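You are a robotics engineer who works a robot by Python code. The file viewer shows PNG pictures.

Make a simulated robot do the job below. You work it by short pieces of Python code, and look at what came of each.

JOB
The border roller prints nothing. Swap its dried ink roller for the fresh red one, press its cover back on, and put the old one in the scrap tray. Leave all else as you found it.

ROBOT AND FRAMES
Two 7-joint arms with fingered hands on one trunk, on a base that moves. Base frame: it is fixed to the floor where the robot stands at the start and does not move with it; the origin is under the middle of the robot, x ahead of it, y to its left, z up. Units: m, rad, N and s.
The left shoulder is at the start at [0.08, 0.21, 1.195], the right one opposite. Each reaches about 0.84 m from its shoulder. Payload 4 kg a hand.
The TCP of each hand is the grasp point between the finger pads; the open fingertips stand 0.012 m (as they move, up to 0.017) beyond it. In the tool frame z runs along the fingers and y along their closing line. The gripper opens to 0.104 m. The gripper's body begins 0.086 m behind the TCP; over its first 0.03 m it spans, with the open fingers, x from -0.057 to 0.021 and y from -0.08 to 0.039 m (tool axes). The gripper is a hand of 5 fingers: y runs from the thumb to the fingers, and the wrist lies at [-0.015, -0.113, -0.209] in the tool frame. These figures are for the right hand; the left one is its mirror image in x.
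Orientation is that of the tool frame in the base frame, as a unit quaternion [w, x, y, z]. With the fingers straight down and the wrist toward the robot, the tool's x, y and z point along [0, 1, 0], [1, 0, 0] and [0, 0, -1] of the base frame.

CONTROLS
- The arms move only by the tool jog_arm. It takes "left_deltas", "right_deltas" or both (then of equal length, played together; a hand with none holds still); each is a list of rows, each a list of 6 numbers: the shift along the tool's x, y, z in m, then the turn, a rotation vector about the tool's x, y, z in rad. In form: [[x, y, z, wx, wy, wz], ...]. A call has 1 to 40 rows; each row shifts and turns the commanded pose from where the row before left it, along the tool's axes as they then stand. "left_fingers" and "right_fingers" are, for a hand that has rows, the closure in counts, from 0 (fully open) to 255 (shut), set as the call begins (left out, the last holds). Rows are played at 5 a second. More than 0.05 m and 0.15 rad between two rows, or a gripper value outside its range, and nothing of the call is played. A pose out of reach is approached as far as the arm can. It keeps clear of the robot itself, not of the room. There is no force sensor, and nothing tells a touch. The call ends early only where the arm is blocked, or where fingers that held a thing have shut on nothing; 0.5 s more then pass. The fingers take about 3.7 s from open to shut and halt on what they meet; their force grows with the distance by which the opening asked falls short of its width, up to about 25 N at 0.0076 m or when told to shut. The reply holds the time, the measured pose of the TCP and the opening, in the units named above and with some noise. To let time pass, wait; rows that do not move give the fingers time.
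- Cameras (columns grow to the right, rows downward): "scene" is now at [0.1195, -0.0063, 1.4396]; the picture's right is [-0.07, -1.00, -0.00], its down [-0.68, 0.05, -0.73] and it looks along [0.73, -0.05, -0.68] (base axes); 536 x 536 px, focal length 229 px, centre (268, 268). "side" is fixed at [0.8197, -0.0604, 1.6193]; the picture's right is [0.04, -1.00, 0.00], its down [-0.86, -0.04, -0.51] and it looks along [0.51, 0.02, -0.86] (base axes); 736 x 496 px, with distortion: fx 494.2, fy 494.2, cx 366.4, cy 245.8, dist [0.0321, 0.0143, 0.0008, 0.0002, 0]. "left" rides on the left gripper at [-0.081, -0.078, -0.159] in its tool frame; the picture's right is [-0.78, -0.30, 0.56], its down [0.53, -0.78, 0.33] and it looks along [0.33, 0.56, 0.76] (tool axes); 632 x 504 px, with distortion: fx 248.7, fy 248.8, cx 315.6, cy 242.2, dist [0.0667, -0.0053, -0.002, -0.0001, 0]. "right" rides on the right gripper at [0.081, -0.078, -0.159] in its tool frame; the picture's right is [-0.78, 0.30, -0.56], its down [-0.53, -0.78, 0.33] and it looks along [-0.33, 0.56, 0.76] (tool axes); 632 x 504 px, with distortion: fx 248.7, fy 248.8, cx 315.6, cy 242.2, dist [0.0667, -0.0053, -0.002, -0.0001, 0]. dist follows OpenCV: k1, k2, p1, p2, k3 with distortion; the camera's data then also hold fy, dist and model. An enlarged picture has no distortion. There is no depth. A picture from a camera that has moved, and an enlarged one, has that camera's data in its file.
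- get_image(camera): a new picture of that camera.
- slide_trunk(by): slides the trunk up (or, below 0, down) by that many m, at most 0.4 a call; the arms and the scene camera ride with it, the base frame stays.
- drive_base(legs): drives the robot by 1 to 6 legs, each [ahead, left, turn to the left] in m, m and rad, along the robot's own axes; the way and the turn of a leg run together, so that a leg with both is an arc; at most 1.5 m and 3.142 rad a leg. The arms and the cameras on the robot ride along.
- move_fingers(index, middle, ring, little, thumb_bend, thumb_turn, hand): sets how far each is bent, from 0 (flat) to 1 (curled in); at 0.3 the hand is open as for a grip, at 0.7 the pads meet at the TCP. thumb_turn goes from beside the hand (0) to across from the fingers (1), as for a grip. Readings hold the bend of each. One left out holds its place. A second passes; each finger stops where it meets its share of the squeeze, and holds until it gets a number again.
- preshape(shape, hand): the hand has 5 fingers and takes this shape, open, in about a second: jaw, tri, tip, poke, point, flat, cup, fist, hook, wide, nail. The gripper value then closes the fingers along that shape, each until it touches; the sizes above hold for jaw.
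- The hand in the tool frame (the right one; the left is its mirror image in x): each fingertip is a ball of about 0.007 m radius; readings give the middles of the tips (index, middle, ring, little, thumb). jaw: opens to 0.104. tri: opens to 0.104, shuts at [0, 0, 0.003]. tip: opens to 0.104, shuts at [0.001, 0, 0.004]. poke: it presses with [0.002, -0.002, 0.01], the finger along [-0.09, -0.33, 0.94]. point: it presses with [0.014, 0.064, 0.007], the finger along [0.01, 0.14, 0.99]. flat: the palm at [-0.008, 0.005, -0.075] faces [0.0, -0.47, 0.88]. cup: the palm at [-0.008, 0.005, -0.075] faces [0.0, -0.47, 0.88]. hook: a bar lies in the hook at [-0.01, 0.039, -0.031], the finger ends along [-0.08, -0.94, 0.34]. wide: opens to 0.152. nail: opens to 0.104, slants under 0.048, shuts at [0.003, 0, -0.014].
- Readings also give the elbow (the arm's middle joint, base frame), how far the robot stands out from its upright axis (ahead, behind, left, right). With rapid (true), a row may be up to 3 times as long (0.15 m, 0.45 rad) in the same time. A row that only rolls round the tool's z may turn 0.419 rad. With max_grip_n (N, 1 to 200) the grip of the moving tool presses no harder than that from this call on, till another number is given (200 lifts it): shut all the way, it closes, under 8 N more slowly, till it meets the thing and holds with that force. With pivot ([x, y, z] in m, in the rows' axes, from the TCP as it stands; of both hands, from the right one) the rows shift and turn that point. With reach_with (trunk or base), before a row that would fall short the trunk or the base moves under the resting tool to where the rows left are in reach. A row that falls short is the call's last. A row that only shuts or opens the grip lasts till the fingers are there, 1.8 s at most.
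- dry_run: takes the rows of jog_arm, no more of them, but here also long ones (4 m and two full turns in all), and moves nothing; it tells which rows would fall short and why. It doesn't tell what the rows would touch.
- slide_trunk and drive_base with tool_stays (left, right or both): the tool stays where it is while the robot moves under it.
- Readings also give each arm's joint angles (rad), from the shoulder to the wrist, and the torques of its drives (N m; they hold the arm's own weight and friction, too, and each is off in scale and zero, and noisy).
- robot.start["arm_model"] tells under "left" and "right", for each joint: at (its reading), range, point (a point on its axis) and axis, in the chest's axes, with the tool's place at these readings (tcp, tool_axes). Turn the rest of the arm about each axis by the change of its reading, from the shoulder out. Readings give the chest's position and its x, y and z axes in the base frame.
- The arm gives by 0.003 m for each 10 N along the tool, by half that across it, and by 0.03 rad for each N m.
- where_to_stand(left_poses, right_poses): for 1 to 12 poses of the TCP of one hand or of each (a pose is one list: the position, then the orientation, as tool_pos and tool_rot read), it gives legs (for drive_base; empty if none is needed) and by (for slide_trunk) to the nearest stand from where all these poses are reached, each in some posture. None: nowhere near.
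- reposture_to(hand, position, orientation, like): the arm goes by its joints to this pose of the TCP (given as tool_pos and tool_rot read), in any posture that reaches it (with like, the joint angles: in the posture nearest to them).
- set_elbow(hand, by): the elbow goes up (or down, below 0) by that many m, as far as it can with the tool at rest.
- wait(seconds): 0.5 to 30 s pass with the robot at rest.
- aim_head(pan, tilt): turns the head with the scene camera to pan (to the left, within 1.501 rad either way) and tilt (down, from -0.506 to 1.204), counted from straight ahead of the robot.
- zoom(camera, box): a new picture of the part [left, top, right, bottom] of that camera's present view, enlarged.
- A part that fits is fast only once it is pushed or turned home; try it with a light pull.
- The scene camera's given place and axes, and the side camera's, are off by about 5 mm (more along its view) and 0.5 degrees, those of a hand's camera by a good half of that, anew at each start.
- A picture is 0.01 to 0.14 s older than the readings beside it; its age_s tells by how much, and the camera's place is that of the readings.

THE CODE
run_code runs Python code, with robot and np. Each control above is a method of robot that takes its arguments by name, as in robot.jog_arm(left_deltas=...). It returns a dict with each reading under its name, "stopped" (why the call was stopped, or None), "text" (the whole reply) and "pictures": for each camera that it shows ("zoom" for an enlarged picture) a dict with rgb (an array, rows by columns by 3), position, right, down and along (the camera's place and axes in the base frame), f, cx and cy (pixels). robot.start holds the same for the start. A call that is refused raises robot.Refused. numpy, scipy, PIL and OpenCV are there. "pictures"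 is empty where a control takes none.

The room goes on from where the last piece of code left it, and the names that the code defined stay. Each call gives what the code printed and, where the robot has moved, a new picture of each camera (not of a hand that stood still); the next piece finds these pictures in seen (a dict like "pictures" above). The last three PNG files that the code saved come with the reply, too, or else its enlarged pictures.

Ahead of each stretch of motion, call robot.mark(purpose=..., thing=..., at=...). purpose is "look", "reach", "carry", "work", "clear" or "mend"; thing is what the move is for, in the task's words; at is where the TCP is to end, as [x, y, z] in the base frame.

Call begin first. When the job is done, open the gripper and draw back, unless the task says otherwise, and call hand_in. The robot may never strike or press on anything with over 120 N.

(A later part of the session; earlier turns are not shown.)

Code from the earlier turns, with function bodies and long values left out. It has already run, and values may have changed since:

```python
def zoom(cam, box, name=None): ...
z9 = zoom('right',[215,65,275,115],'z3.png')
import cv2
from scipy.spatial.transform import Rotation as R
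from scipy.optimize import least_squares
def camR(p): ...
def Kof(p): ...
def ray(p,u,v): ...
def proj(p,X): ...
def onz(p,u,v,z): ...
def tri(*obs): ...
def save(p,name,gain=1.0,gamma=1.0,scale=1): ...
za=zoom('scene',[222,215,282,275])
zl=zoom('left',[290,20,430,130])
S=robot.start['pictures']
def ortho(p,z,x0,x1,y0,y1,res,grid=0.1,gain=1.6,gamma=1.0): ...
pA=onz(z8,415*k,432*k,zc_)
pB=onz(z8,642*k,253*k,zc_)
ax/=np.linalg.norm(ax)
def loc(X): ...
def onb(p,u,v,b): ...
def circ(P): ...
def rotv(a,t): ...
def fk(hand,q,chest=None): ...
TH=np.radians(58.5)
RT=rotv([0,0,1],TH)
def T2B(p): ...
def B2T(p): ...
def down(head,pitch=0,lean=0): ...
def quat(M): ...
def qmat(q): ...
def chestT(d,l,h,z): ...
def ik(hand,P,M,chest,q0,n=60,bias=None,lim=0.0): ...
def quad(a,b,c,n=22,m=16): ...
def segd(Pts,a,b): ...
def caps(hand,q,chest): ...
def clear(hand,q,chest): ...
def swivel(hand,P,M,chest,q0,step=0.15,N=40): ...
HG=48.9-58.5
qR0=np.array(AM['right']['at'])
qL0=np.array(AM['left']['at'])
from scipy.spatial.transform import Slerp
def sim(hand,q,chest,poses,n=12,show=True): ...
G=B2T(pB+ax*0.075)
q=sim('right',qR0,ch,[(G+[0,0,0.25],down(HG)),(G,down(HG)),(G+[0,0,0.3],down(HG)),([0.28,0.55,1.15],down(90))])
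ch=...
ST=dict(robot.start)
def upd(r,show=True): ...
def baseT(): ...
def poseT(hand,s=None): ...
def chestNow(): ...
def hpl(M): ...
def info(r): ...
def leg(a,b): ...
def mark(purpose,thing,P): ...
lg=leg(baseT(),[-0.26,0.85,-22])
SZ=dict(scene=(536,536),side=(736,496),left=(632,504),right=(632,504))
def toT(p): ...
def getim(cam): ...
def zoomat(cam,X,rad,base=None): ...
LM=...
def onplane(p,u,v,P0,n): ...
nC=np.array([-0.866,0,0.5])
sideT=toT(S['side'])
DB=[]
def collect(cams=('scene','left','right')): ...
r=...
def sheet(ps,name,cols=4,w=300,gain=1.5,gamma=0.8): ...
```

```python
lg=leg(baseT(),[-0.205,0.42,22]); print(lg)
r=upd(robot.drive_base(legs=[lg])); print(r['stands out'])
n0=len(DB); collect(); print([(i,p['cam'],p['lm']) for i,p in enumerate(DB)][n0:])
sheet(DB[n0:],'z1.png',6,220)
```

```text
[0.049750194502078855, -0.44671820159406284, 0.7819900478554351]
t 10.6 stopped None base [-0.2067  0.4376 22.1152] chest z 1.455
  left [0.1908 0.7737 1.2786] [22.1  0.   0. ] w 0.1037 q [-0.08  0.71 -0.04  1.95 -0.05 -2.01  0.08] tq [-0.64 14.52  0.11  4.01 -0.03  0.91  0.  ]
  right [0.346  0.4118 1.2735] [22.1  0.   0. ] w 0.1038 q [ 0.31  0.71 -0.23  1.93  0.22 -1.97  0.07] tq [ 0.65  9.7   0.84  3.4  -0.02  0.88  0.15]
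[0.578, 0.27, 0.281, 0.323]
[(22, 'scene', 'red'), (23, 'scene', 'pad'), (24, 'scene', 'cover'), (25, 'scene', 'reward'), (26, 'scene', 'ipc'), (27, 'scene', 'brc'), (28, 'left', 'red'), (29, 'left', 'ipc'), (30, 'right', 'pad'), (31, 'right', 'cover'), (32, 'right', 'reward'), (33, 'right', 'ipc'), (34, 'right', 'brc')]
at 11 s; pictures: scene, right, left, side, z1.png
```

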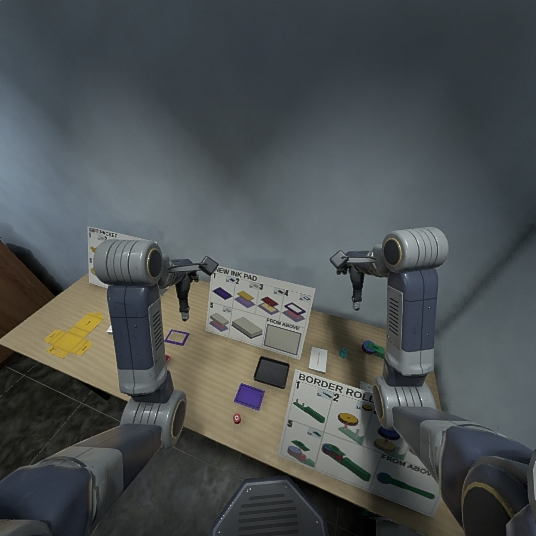

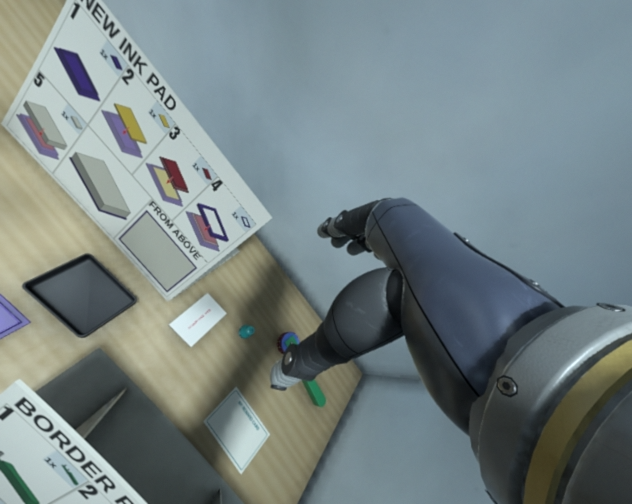

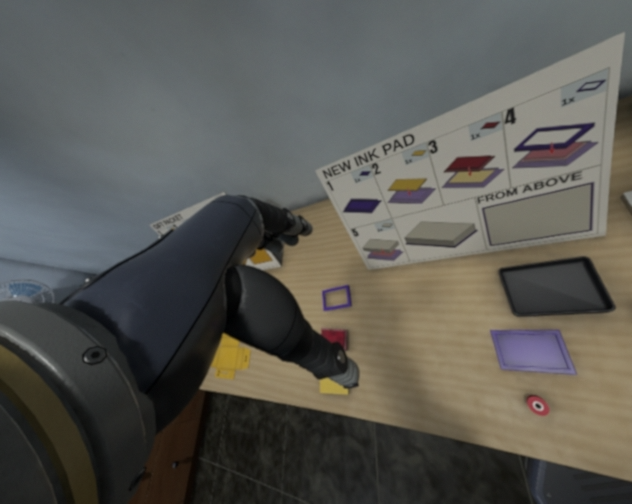

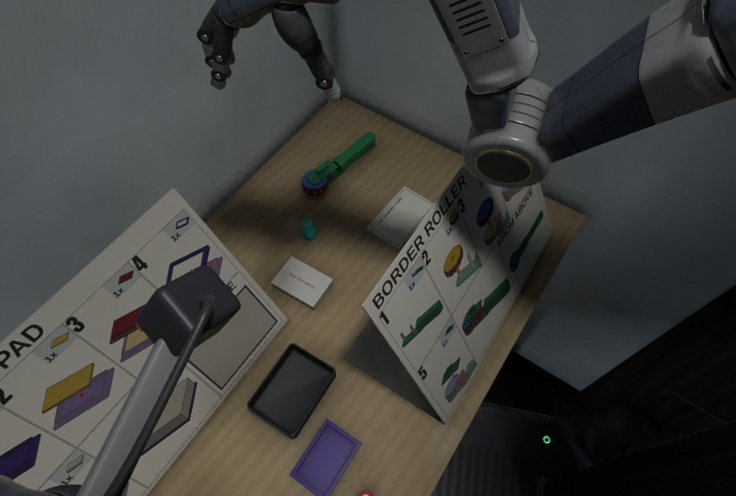

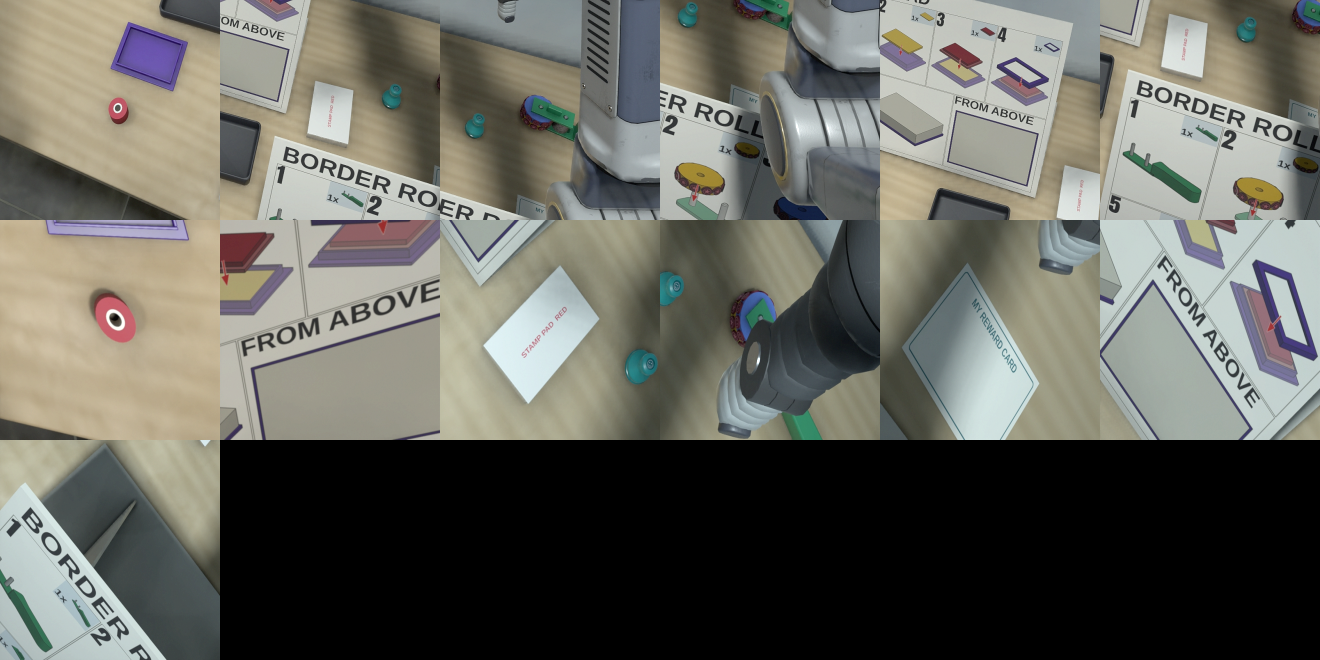

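```python
def rectify(p,C,half,res=0.0001,ang=0):
    # top-down patch round C on plane z=C[2]; image up = heading ang, image left = ang+90
    n=int(round(2*half/res)); s=(n/2-np.arange(n))*res; Bm,A=np.meshgrid(s,s)
    Rz=rotv([0,0,1],np.radians(ang)); P=np.array(C)+A[...,None]*Rz[:,0]+Bm[...,None]*Rz[:,1]
    c=(P-p['position'])@camR(p).T
    u=(c[...,0]/c[...,2]*p['f']+p['cx']).astype(np.float32); v=(c[...,1]/c[...,2]*p.get('fy',p['f'])+p['cy']).astype(np.float32)
    im=cv2.remap(p['rgb'],u,v,cv2.INTER_CUBIC)
    back=lambda uu,vv: np.array(C)+(n/2-vv)*res*Rz[:,0]+(n/2-uu)*res*Rz[:,1]
    return im,back
def redtop(p,C):
    im,back=rectify(p,C,0.025); g=im.astype(float); w=np.minimum(g[...,1],g[...,2]).astype(np.float32)
    yy,xx=np.mgrid[-90:91,-90:91]; rr=np.hypot(xx,yy); T=cv2.GaussianBlur(((rr>38)&(rr<57)).astype(np.float32),(0,0),2)
    m=cv2.matchTemplate(w,T,cv2.TM_CCOEFF_NORMED); v,u=np.unravel_index(m.argmax(),m.shape)
    return back(u+90,v+90),float(m.max())
for p,c in ((z9,'right'),(za,'scene'),(zl,'left')):
    q=toT(p); q.update(cam=c,t=0,lm='red'); DB.append(q)
obs=[]
for p in DB:
    if p['lm']=='red':
        X,s=redtop(p,[0.075,0.651,0.845]); print(p['cam'],p['t'],X,round(s,2)); obs.append((p,*proj(p,X)[0]))
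print(tri(*obs))
def path(P0,M0,wps,v=0.04,w=0.12,blend=0.04,n=None,ease=True):
    Ps=[np.array(P0,float)]+[np.array(p,float) for p,_ in wps]; Ms=[M0]+[m for _,m in wps]
    L=[max(np.linalg.norm(Ps[i+1]-Ps[i])/v,R.from_matrix(Ms[i].T@Ms[i+1]).magnitude()/w,1e-3) for i in range(len(wps))]
    T=np.r_[0,np.cumsum(L)]; sl=Slerp(T,R.from_matrix(Ms))
    def at(t):
        p=np.array([np.interp(t,T,[x[k] for x in Ps]) for k in range(3)])
        for i in range(1,len(Ps)-1):
            b=min(blend/v,L[i-1]/2,L[i]/2)
            if b>0 and abs(t-T[i])<b:
                d0=(Ps[i]-Ps[i-1])/L[i-1]; d1=(Ps[i+1]-Ps[i])/L[i]; p=Ps[i]+d0*(t-T[i])+(d1-d0)*(t-T[i]+b)**2/(4*b)
        return p,sl(np.clip(t,0,T[-1])).as_matrix()
    if n is None: n=int(np.ceil(T[-1]+(2 if ease else 0)))
    sp=np.minimum(1,np.minimum(np.arange(1,n+1),np.arange(n,0,-1))/3.) if ease else np.ones(n)
    return [at(t) for t in np.cumsum(sp)/sp.sum()*T[-1]]
def torows(P0,M0,poses):
    rows=[]; P,M=np.array(P0),M0
    for p,m in poses:
        rows.append([float(x) for x in np.r_[M.T@(p-P),R.from_matrix(M.T@m).as_rotvec()]]); P,M=p,m
    return rows
def plan(hand,wps,start=None,**k):
    P0,M0=start or poseT(hand); return torows(P0,M0,path(P0,M0,wps,**k))
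MG=down(HG,4)
ch=chestNow(); print(fk('right',ST['right_joint angles'],ch)[0],poseT('right')[0])
wp=[(G+[0,0.01,0.18],MG),(G+[0,0,0.085],MG),(G,MG)]
sim('right',ST['right_joint angles'],ch,wp)
print(robot.dry_run(right_deltas=plan('right',wp))['text'])
```

```text
scene 7.6 [0.0776 0.6433 0.845 ] 0.99
left 7.6 [0.0801 0.6462 0.845 ] 0.97
right 7.6 [0.0791 0.6464 0.845 ] 0.99
scene 10.6 [0.0797 0.6413 0.845 ] 0.99
left 10.6 [0.0816 0.6466 0.845 ] 0.97
right 0 [0.0791 0.6466 0.845 ] 0.99
scene 0 [0.0762 0.6483 0.845 ] 0.97
left 0 [0.0819 0.6446 0.845 ] 0.95
(array([0.0799, 0.6447, 0.8431]), [0.0025, 0.0011, 0.0022, 0.003, 0.0023, 0.0008, 0.0022, 0.0027])
[0.3421 0.4121 1.2752] [0.346  0.4118 1.2735]
  right [0.458 0.136 1.015] err 0.0000 [ 0.72  0.54 -0.03  1.11  0.1  -1.08 -0.16] elb [0.08 0.23 1.19] {'card': (0.092, 'fore'), 'card2': (0.237, 'palm'), 'wall': (0.084, 'wr'), 'tab': (0.308, 'el')}
  right [0.458 0.126 0.92 ] err 0.0000 [ 0.74  0.56 -0.02  0.77  0.15 -0.76 -0.24] elb [0.08 0.23 1.19] {'card': (0.054, 'fore'), 'card2': (0.257, 'cam'), 'wall': (0.075, 'wr'), 'tab': (0.249, 'cam')}
  right [0.458 0.126 0.835] err 0.0000 [ 0.73  0.75  0.    0.14  0.29 -0.34 -0.42] elb [0.13 0.21 1.22] {'card': (0.039, 'fore'), 'card2': (0.248, 'cam'), 'wall': (0.075, 'wr'), 'tab': (0.164, 'cam')}
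every row is in reach
right fingertips at the last pose, as now bent (base frame): [[1.543, 0.039, 0.829], [1.556, 0.028, 0.828], [1.569, 0.018, 0.832], [1.58, 0.007, 0.851], [1.47, -0.053, 0.838]]
at 11 s; pictures: scene, side
```

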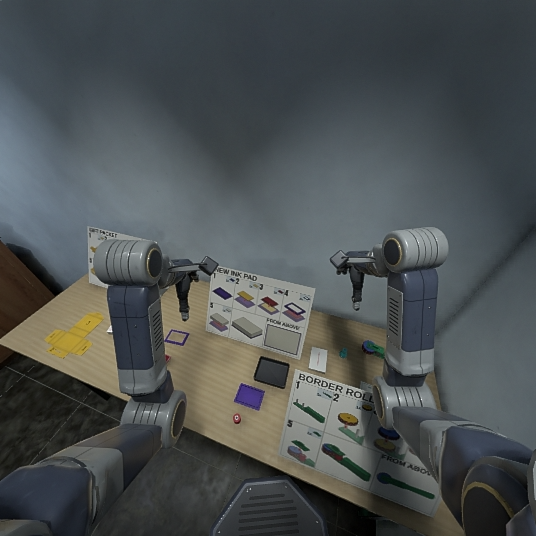

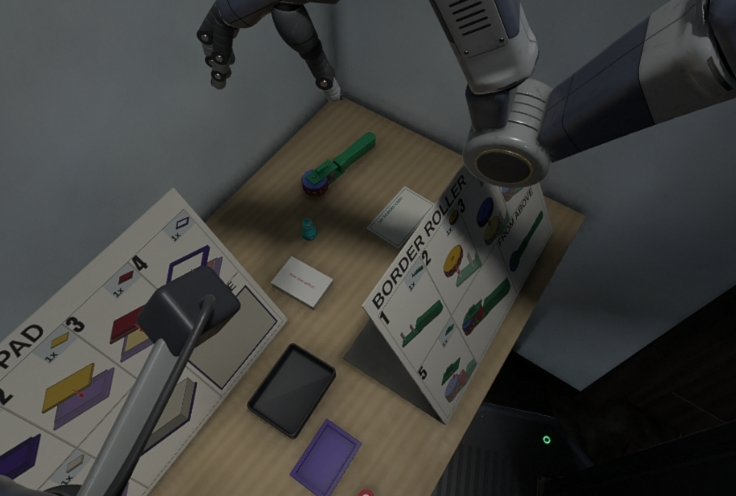

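```python
MG=down(HG,2)
mark('reach','border roller',G)
r=upd(robot.jog_arm(right_deltas=plan('right',[(G+[0,0.015,0.17],MG),(G+[0,0,0.075],MG)]),right_fingers=105))
print(r['right_fingertips'],B2T(r['right_elbow']),clear('right',ST['right_joint angles'],chestNow()))
TIPS=[('right','jaw',105,r['right_gripper_width'],r['right_fingertips'])]
n0=len(DB); collect(('right',)); print([(i,p['cam'],p['lm']) for i,p in enumerate(DB)][n0:])
p1=zoomat('right',G+[0,0.03,0.01],0.10); save(p1,'z1.png',1.5,0.8,1.5)
```

```text
t 14.2 stopped None base [-0.2066  0.4374 22.1152] chest z 1.4552
  left [0.1932 0.7719 1.278 ] [22.1   0.01  0.11] w 0.1037 q [-0.08  0.71 -0.04  1.95 -0.05 -2.01  0.08] tq [-0.01 14.17  0.22  4.5  -0.11  0.93 -0.05]
  right [0.459  0.1246 0.9108] [-9.86  2.04  0.21] w 0.0632 q [ 0.73  0.53  0.01  0.77  0.16 -0.7  -0.27] tq [ 0.2  11.07  0.18  7.36  0.11  0.65  0.21]
[[0.0066, 0.0379, 0.0041], [-0.0111, 0.0381, 0.0048], [-0.0272, 0.038, 0.0003], [-0.0415, 0.0376, -0.0112], [-0.0013, -0.0391, 0.0025]] [0.0738 0.2273 1.1872] {'card': (0.044, 'fore'), 'card2': (0.259, 'cam'), 'wall': (0.073, 'wr'), 'tab': (0.238, 'cam')}
[(38, 'right', 'cover'), (39, 'right', 'reward')]
at 14 s; pictures: scene, right, side, z1.png
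```

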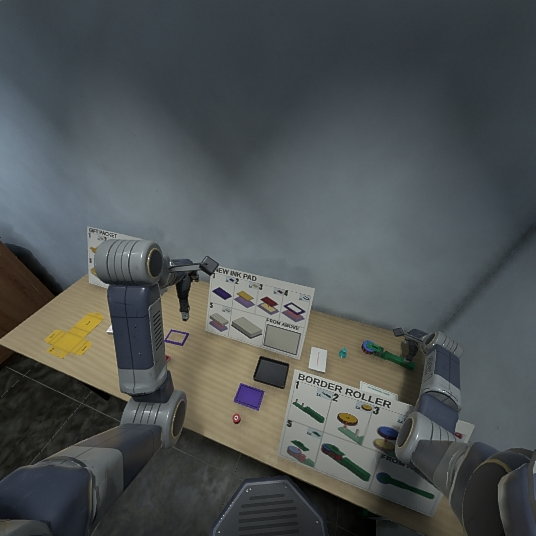

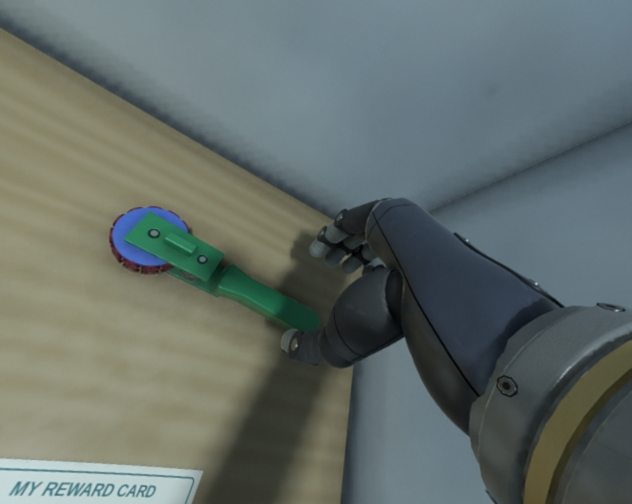

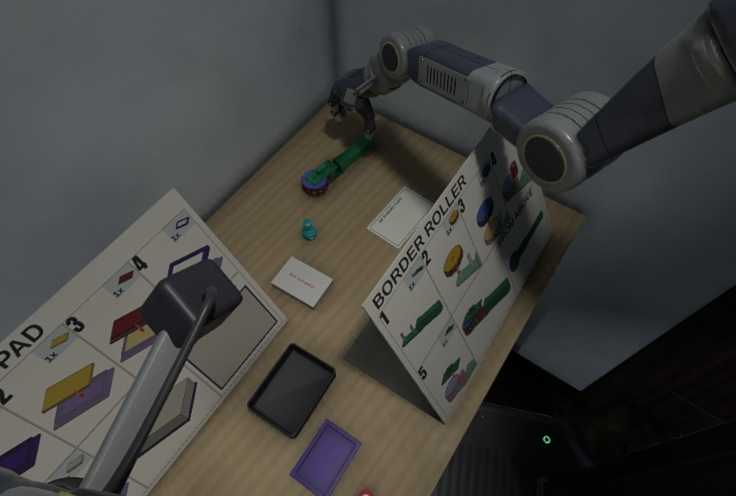

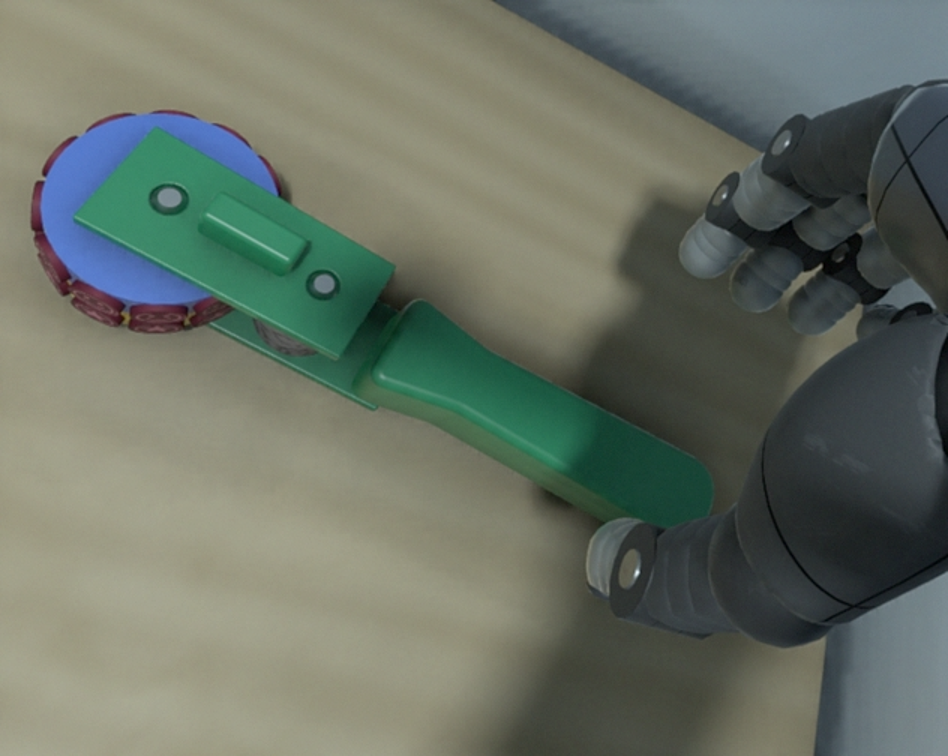

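```python
print([ (p['t'],p['position'],p['along']) for p in DB if p['cam']=='left' and p['t']>10][0], getim('left')[0]['position'],getim('left')[0]['along'])
print([ (p['t'],p['position'],p['along']) for p in DB if p['cam']=='scene' and p['t']>10][0], getim('scene')[0]['position'],getim('scene')[0]['along'])
ims=[]; C0=np.array([0.474,0.22,0.852])
cov=[p for p in DB if p['lm']=='cover']
for p in cov:
    im,back=rectify(p,C0,0.045,0.0002); 
    cv2.line(im,(225,0),(225,450),(255,255,0),1); cv2.line(im,(0,225),(450,225),(255,255,0),1); cv2.putText(im,'%s %.1f'%(p['cam'],p['t']),(5,20),0,0.6,(255,255,255),1); ims.append(im)
sheet(ims,'z1.png',3,450,1.8)
```

```text
(10.6, array([0.1514, 0.6699, 1.4392]), array([ 0.3876,  0.5182, -0.7624])) [0.152  0.6689 1.4385] [ 0.3851  0.5199 -0.7625]
(10.6, array([-0.094 ,  0.4787,  1.7001]), array([ 0.6986,  0.2286, -0.678 ])) [-0.0928  0.4756  1.7001] [ 0.6981  0.2297 -0.6781]
at 14 s; pictures: z1.png
```

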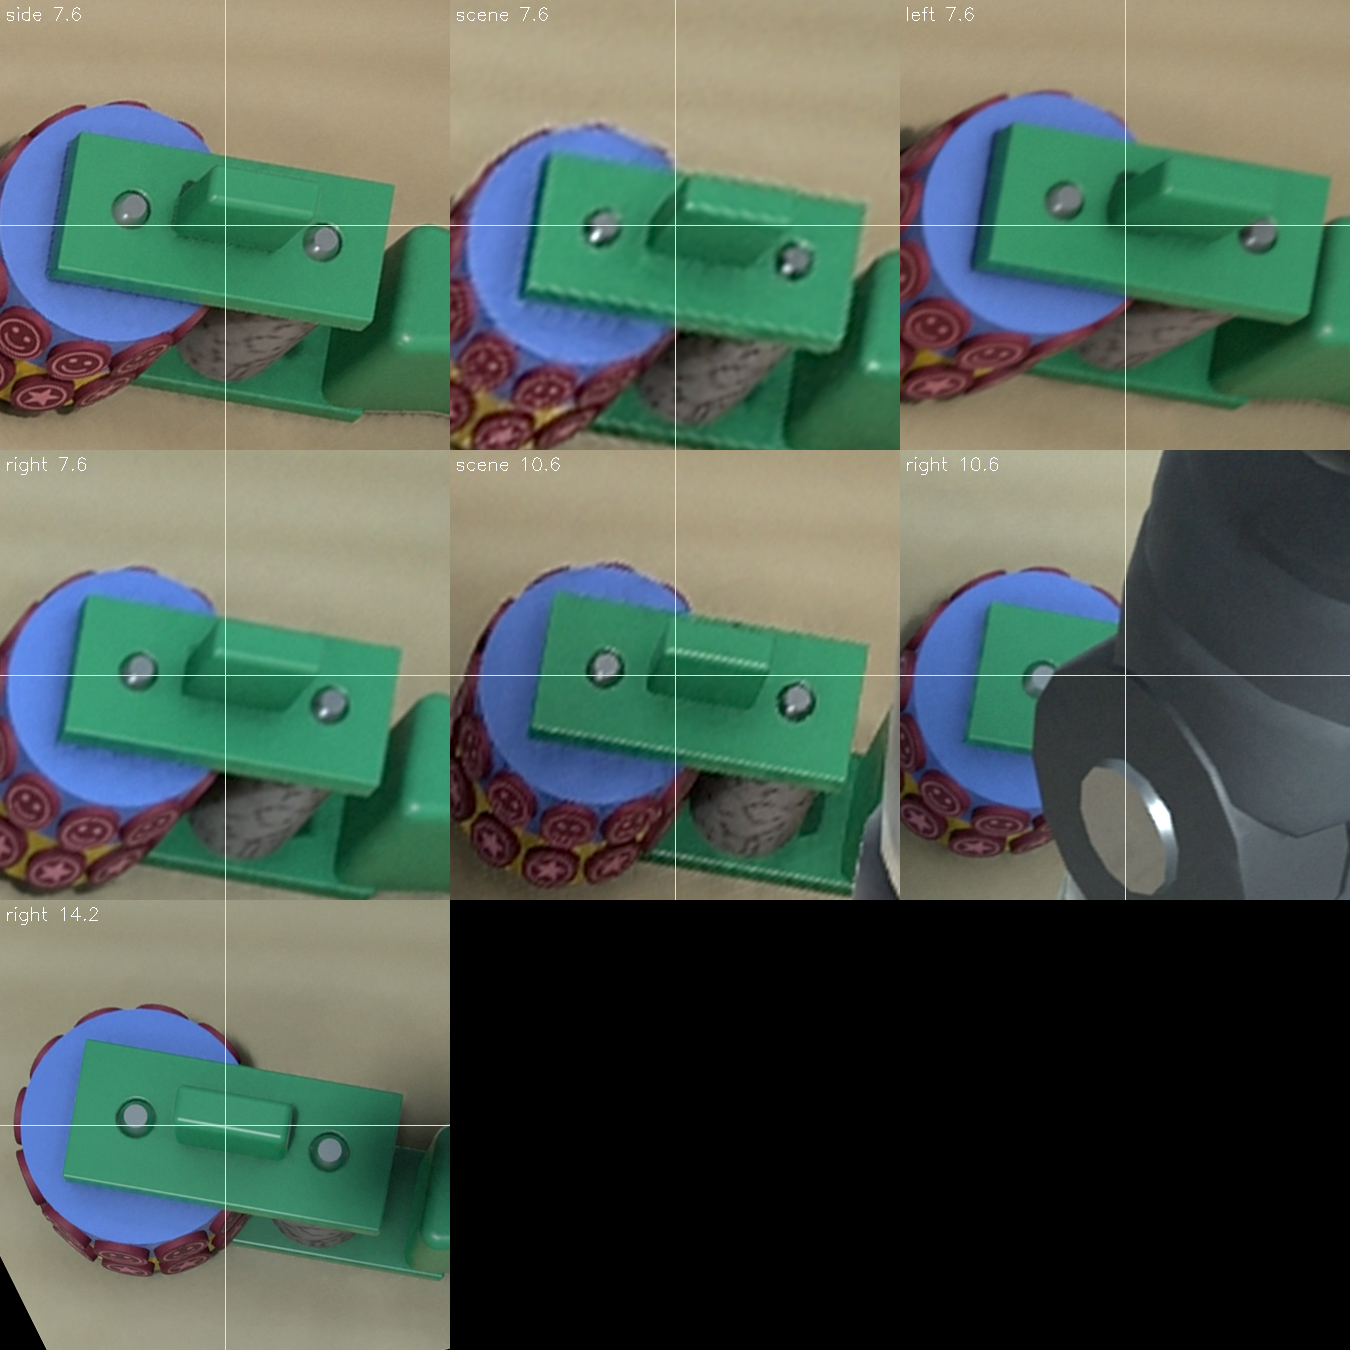

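```python
LOG=[]
def upd(r,show=True):
    ST.update(r); LOG.append({k_:v for k_,v in ST.items() if k_ not in('pictures','arm_model','text')})
    if show: info(r)
    return r
LOG.append({k_:v for k_,v in ST.items() if k_ not in('pictures','arm_model','text')})
G=np.array([0.4560,0.1253,0.8365]); HG=-10.0; MG=down(HG,2)
mark('reach','border roller',G)
r=upd(robot.jog_arm(right_deltas=plan('right',[(G,MG)],v=0.02)))
print(B2T(r['right_elbow']),clear('right',ST['right_joint angles'],chestNow()))
P,M=poseT('right')
if r['stopped'] is None and np.linalg.norm(P-G)<0.005:
    pre=zoomat('right',C0,0.05); save(pre,'z1.png',1.5,0.8)
    r=upd(robot.jog_arm(right_deltas=[[0]*6],right_fingers=255))
    print(r['right_fingertips'],r['right_bend'])
    post=zoomat('right',C0,0.05); save(post,'z2.png',1.5,0.8)
    save(zoomat('side',G,0.1),'z3.png',2,0.8)
```

```text
t 16.7 stopped None base [-0.2066  0.4374 22.1152] chest z 1.4552
  left [0.1934 0.7719 1.278 ] [22.1   0.01  0.11] w 0.1037 q [-0.08  0.71 -0.04  1.95 -0.05 -2.01  0.08] tq [ 0.05 13.92  0.08  4.84 -0.03  0.88 -0.02]
  right [0.4544 0.1247 0.8359] [-9.83  2.2  -0.34] w 0.0632 q [ 0.73  0.64  0.02  0.33  0.26 -0.38 -0.4 ] tq [-0.04 12.51 -0.06  6.3   0.2   0.64  0.15]
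[0.1017 0.2193 1.2018] {'card': (0.024, 'fore'), 'card2': (0.249, 'cam'), 'wall': (0.077, 'palm'), 'tab': (0.164, 'cam')}
t 19.0 stopped None base [-0.2066  0.4374 22.1152] chest z 1.4552
  left [0.1935 0.7719 1.278 ] [22.1   0.01  0.11] w 0.1037 q [-0.08  0.71 -0.04  1.95 -0.05 -2.01  0.08] tq [-0.32 14.05  0.37  4.67 -0.13  0.84 -0.03]
  right [0.455  0.1249 0.8354] [-9.83  2.2  -0.34] w 0.0179 q [ 0.73  0.65  0.02  0.32  0.26 -0.38 -0.41] tq [ 0.55 11.91 -0.03  6.54  0.24  0.62  0.09]
[[0.0055, 0.0156, 0.0042], [-0.0121, 0.0145, 0.0044], [-0.0277, 0.0126, -0.0001], [-0.0425, 0.0392, -0.0108], [0.0021, -0.019, 0.0036]] [0.63, 0.64, 0.66, 0.47, 0.61, 1.0]
at 19 s; pictures: scene, right, side, z1.png, z2.png, z3.png
```

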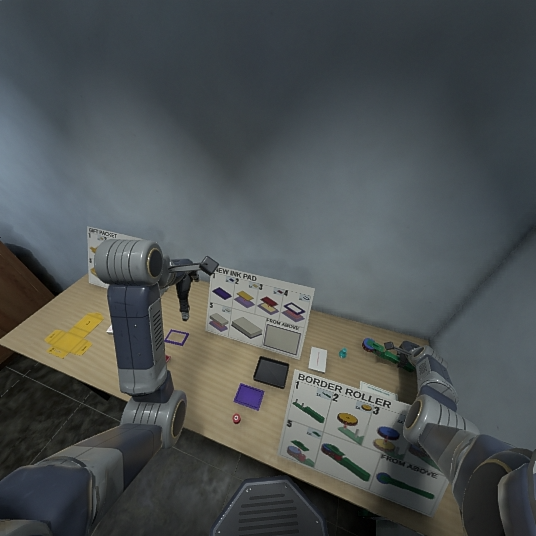

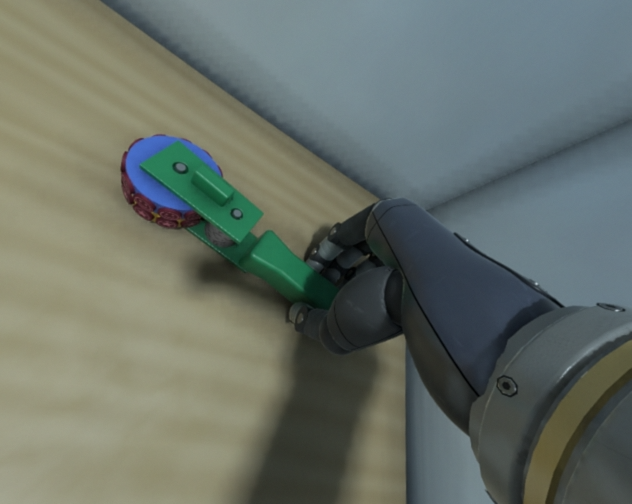

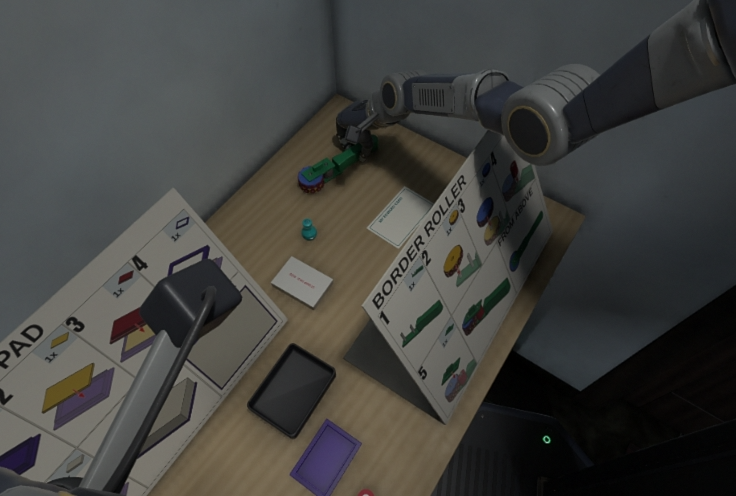

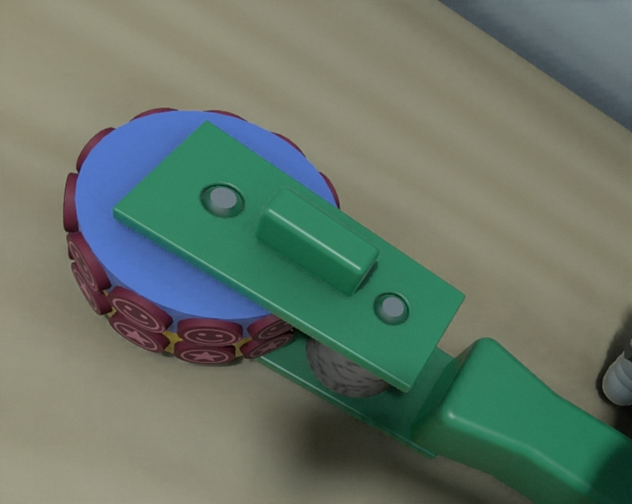

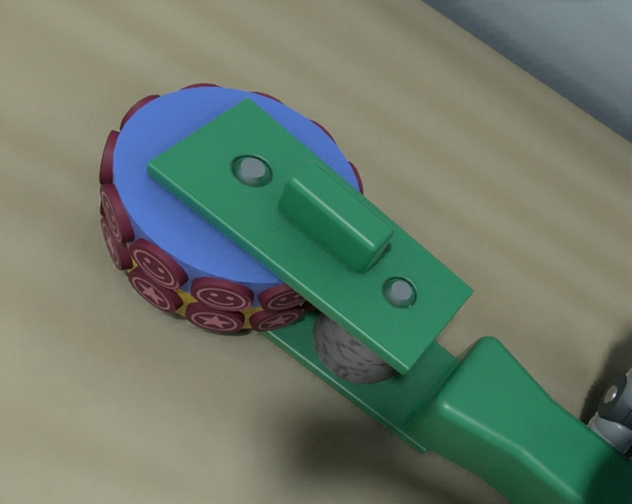

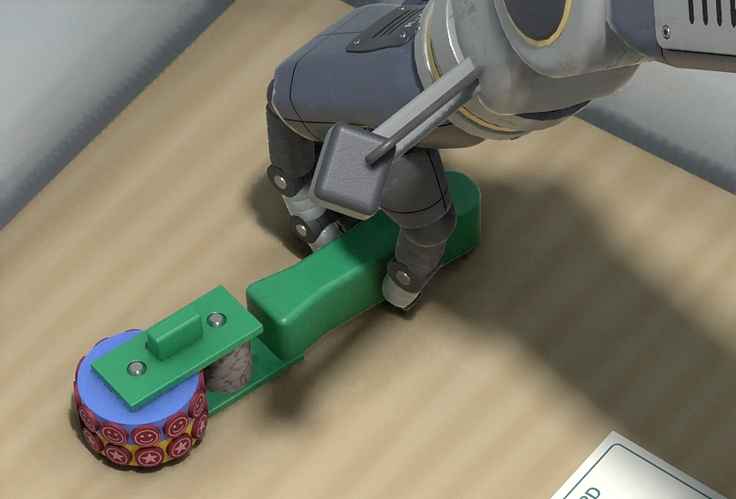

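```python
GRIP0=poseT('right'); PICKSTAND=baseT(); QPICK=np.array(ST['right_joint angles'])
def toolz(hand,Xt,rad):
    P,M=poseT(hand); return zoomat(hand,P+M@np.array(Xt),rad)
BOXR=[100,110,330,293]
def zbox(cam,box):
    p=toT(robot.zoom(camera=cam,box=box)['pictures']['zoom']); p['cam']=cam; p['t']=ST['t']; return p
ref=zbox('right',BOXR)
mark('carry','border roller',[0.184,0.776,0.836])
r=upd(robot.jog_arm(right_deltas=plan('right',[(G+[0,0,0.05],MG)],v=0.02)))
now=zbox('right',BOXR)
save(np.hstack([ref['rgb'],now['rgb']]),'z1.png',1.5,0.8)
print(r['right_fingertips'])
def rel(a,l,z,b=None):
    b=baseT() if b is None else b; return np.array([b[0],b[1],0])+rotv([0,0,1],np.radians(b[2]))@np.array([a,l,z])
hb=baseT()[2]
wpR=[(G+[-0.01,0.02,0.2],down(HG+5,2)),([0.36,0.36,1.15],down(55,2)),(rel(0.495,0.03,1.15),down(hb+97,2))]
wpL=[(rel(0.40,0.22,1.17),down(hb-90))]
sim('right',ST['right_joint angles'],chestNow(),wpR); sim('left',ST['left_joint angles'],chestNow(),wpL)
rr=plan('right',wpR,w=0.135,v=0.045,blend=0.08); rl=plan('left',wpL,n=len(rr)); print(len(rr))
print(robot.dry_run(right_deltas=rr,left_deltas=rl)['text'])
```

```text
t 20.4 stopped None base [-0.2066  0.4374 22.1152] chest z 1.4552
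  left [0.1937 0.7717 1.2779] [22.1   0.01  0.11] w 0.1037 q [-0.08  0.71 -0.04  1.95 -0.05 -2.01  0.08] tq [-0.2  13.39  0.22  5.18 -0.09  0.76 -0.01]
  right [0.4534 0.126  0.8878] [-9.71  1.82  0.29] w 0.0179 q [ 0.73  0.53  0.02  0.69  0.18 -0.62 -0.3 ] tq [ 0.31 11.79 -0.1   7.65  0.27  0.74  0.21]
[[0.0038, 0.0177, 0.003], [-0.0111, 0.0149, 0.0044], [-0.0264, 0.0119, 0.0001], [-0.0429, 0.0397, -0.0118], [0.0012, -0.0188, 0.0026]]
  right [0.446 0.145 1.036] err 0.0000 [ 0.72  0.48 -0.    1.26  0.15 -1.15 -0.26] elb [0.06 0.23 1.18] {'card': (0.036, 'fore'), 'card2': (0.256, 'cam'), 'wall': (0.076, 'wr'), 'tab': (0.228, 'cam')}
  right [0.36 0.36 1.15] err 0.0000 [ 0.56  0.5  -0.2   1.66  0.58 -1.72 -0.72] elb [0.07 0.25 1.18] {'card': (0.098, 'fore'), 'card2': (0.186, 'palm'), 'wall': (0.094, 'wr'), 'tab': (0.305, 'el')}
  right [0.241 0.652 1.15 ] err 0.0000 [-0.04  0.82 -0.47  1.21  0.92 -1.67 -1.05] elb [0.14 0.35 1.24] {'card': (0.092, 'el'), 'card2': (0.168, 'palm'), 'wall': (0.192, 'el'), 'tab': (0.313, 'el')}
  left [0.081 0.792 1.17 ] err 0.0000 [ 0.91  0.62 -0.75  1.71  1.21 -2.01 -1.2 ] elb [-0.18  0.82  1.2 ] {'card': (0.284, 'el'), 'card2': (0.364, 'palm'), 'wall': (0.622, 'up'), 'tab': (0.317, 'el')}
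22
every row is in reach
left fingertips at the last pose, as now bent (base frame): [[0.8, 0.003, 1.168], [0.803, 0.02, 1.167], [0.807, 0.036, 1.171], [0.807, 0.052, 1.19], [0.685, 0.028, 1.169]]
right fingertips at the last pose, as now bent (base frame): [[0.931, 0.083, 1.144], [0.934, 0.097, 1.144], [0.937, 0.113, 1.148], [0.91, 0.131, 1.159], [0.967, 0.084, 1.146]]
at 20 s; pictures: scene, right, side, z1.png
```

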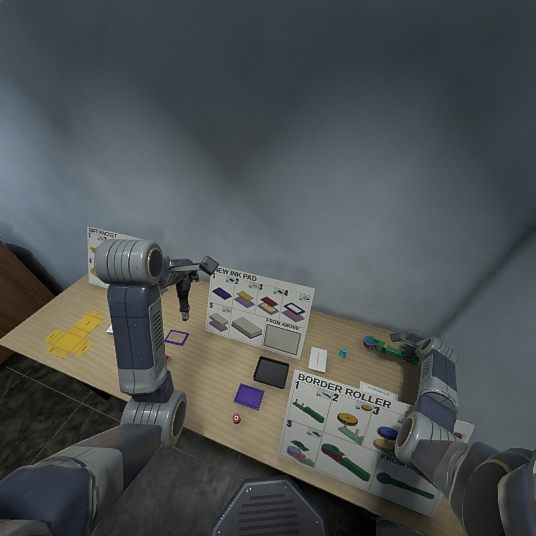

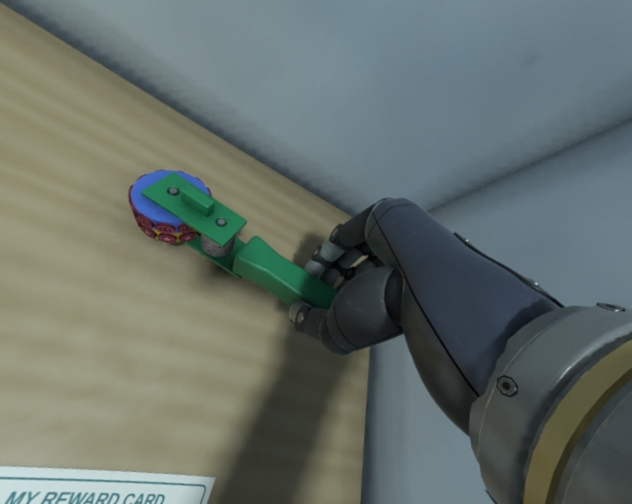

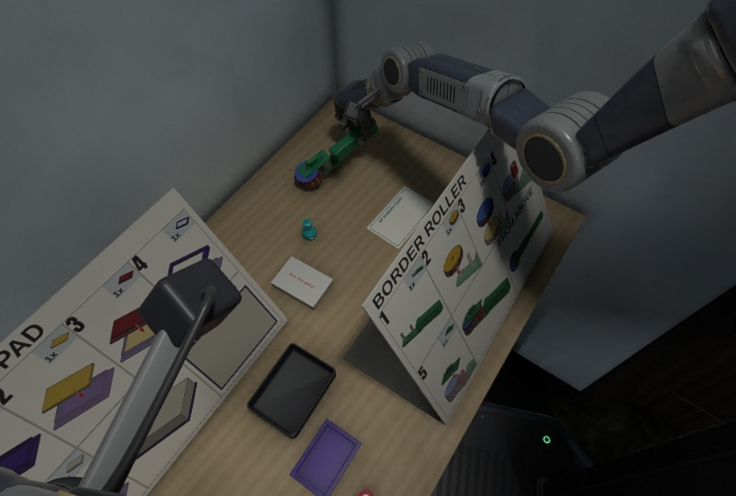

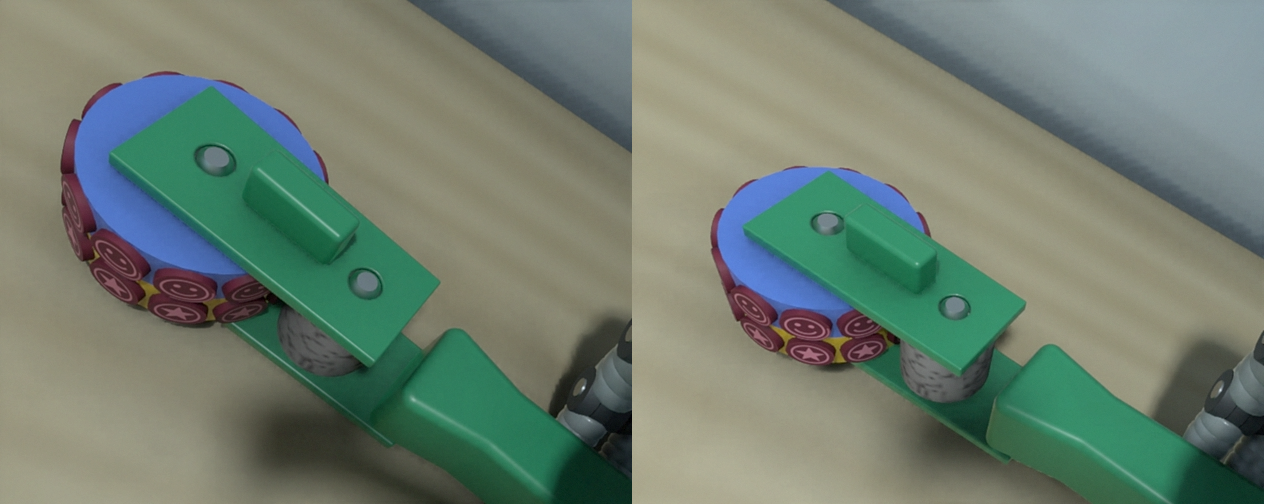

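```python
s1=zoomat('side',[0.47,0.18,0.86],0.08); save(s1,'z1.png',2,0.8,1.5)
s2=zoomat('scene',[0.47,0.18,0.86],0.08); save(s2,'z2.png',2,0.8,1.5)
COV=np.array([[-.0515,.014,0],[-.0515,-.014,0],[.0125,-.014,0],[.0125,.014,0],[-.039,0,0],[0,0,0]])
def fitpose(obs,x0,level=False):
    def f(x):
        Rm=R.from_euler('ZYX',[x[3],0,0] if level else x[3:],degrees=True).as_matrix()
        return np.concatenate([((proj(p,np.array(X)@Rm.T+x[:3])-np.array(uv))).ravel() for p,X,uv in obs])
    s=least_squares(f,x0[:4] if level else x0,x_scale=[1e-3]*3+[1]*(1 if level else 3)); return s.x,np.sqrt(np.mean(s.fun**2))
print('pre',fitpose([(pre,COV,[(207,121),(113,209),(408,388),(465,296),(222.5,200),(391.5,309)])],[0.47,0.2,0.853,-100,0,0]))
print('ref',fitpose([(ref,COV,[(212,86),(109,153),(373,363),(440,283),(215,160),(365,284)])],[0.47,0.2,0.853,-100,0,0]))
print('now',fitpose([(now,COV,np.array([(830,171),(744,226),(961,365),(1026,302),(827,223),(954,307)])-[632,0])],[0.47,0.2,0.88,-100,0,0]))
print(ST['right_bend'])
```

```text
pre (array([   0.469 ,    0.1994,    0.8531, -100.2566,   -0.2004,   -0.4586]), np.float64(0.6184018748418306))
ref (array([   0.4739,    0.1988,    0.8527, -107.545 ,    0.1724,   -1.9181]), np.float64(0.40181272739702867))
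now (array([   0.482 ,    0.204 ,    0.8727, -108.9824,  -14.9569,   -5.0057]), np.float64(1.0590080153562274))
[0.62, 0.64, 0.67, 0.45, 0.61, 1.0]
at 20 s; pictures: z1.png, z2.png
```

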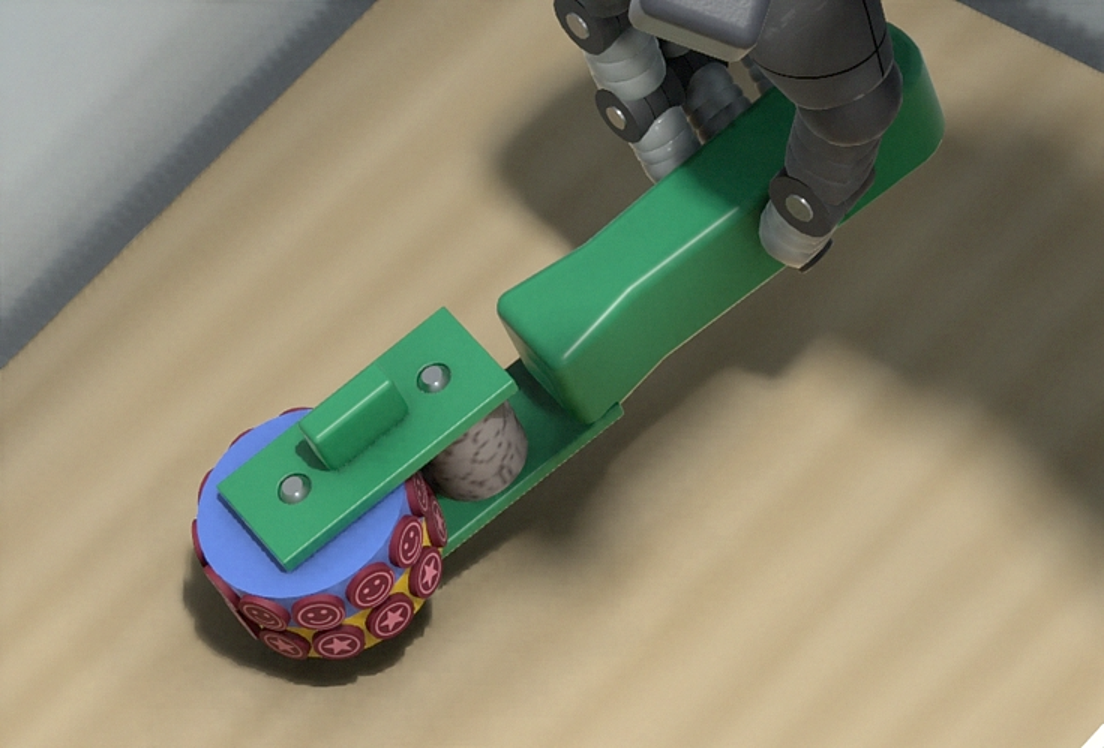

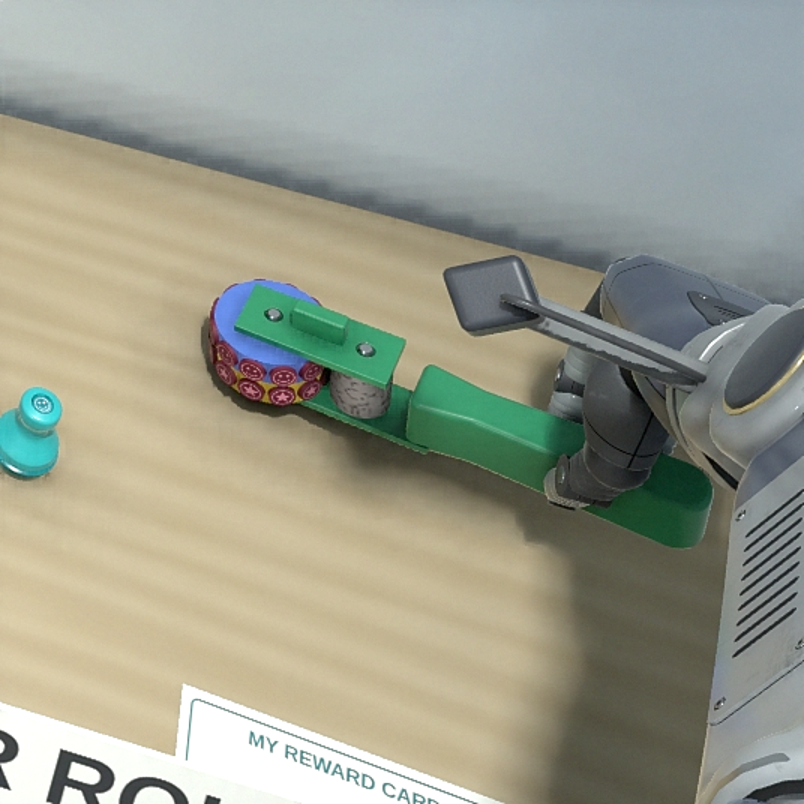

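```python
mark('mend','border roller',G)
r=upd(robot.jog_arm(right_deltas=plan('right',[(GRIP0[0]+[0,0,0.001],down(HG+3,2))],v=0.015)))
back=zbox('right',BOXR); save(np.hstack([ref['rgb'],back['rgb']]),'z1.png',1.5,0.8)
print(r['right_fingertips'])
mark('reach','cover',[0.102,0.823,0.866])
r=upd(robot.preshape(shape='tri',hand='left'),False); print(r['left_fingertips'],r['left_bend'],r['left_gripper_width'])
```

```text
t 22.0 stopped None base [-0.2067  0.4374 22.1152] chest z 1.4552
  left [0.1915 0.7735 1.2789] [22.1  0.   0. ] w 0.1037 q [-0.08  0.71 -0.04  1.95 -0.05 -2.01  0.08] tq [ 0.14 13.74  0.24  4.37 -0.03  0.93  0.  ]
  right [0.4589 0.1257 0.8414] [-7.29  1.34  0.01] w 0.0188 q [ 0.74  0.66  0.02  0.3   0.35 -0.38 -0.53] tq [ 0.77  8.39 -0.4   3.87 -0.41  0.2  -0.02]
[[0.0038, 0.0153, 0.0045], [-0.0114, 0.0143, 0.0032], [-0.0274, 0.0123, 0.0], [-0.0429, 0.0397, -0.0118], [0.0001, -0.0193, 0.0025]]
[[-0.0089, 0.0581, 0.0039], [0.0082, 0.0593, 0.0036], [0.025, -0.0071, -0.0531], [0.0355, -0.0091, -0.0568], [0.0, -0.0586, 0.0025]] [0.31, 0.3, 0.94, 0.93, 0.3, 0.97] 0.102
at 23 s; pictures: scene, right, side, z1.png
```

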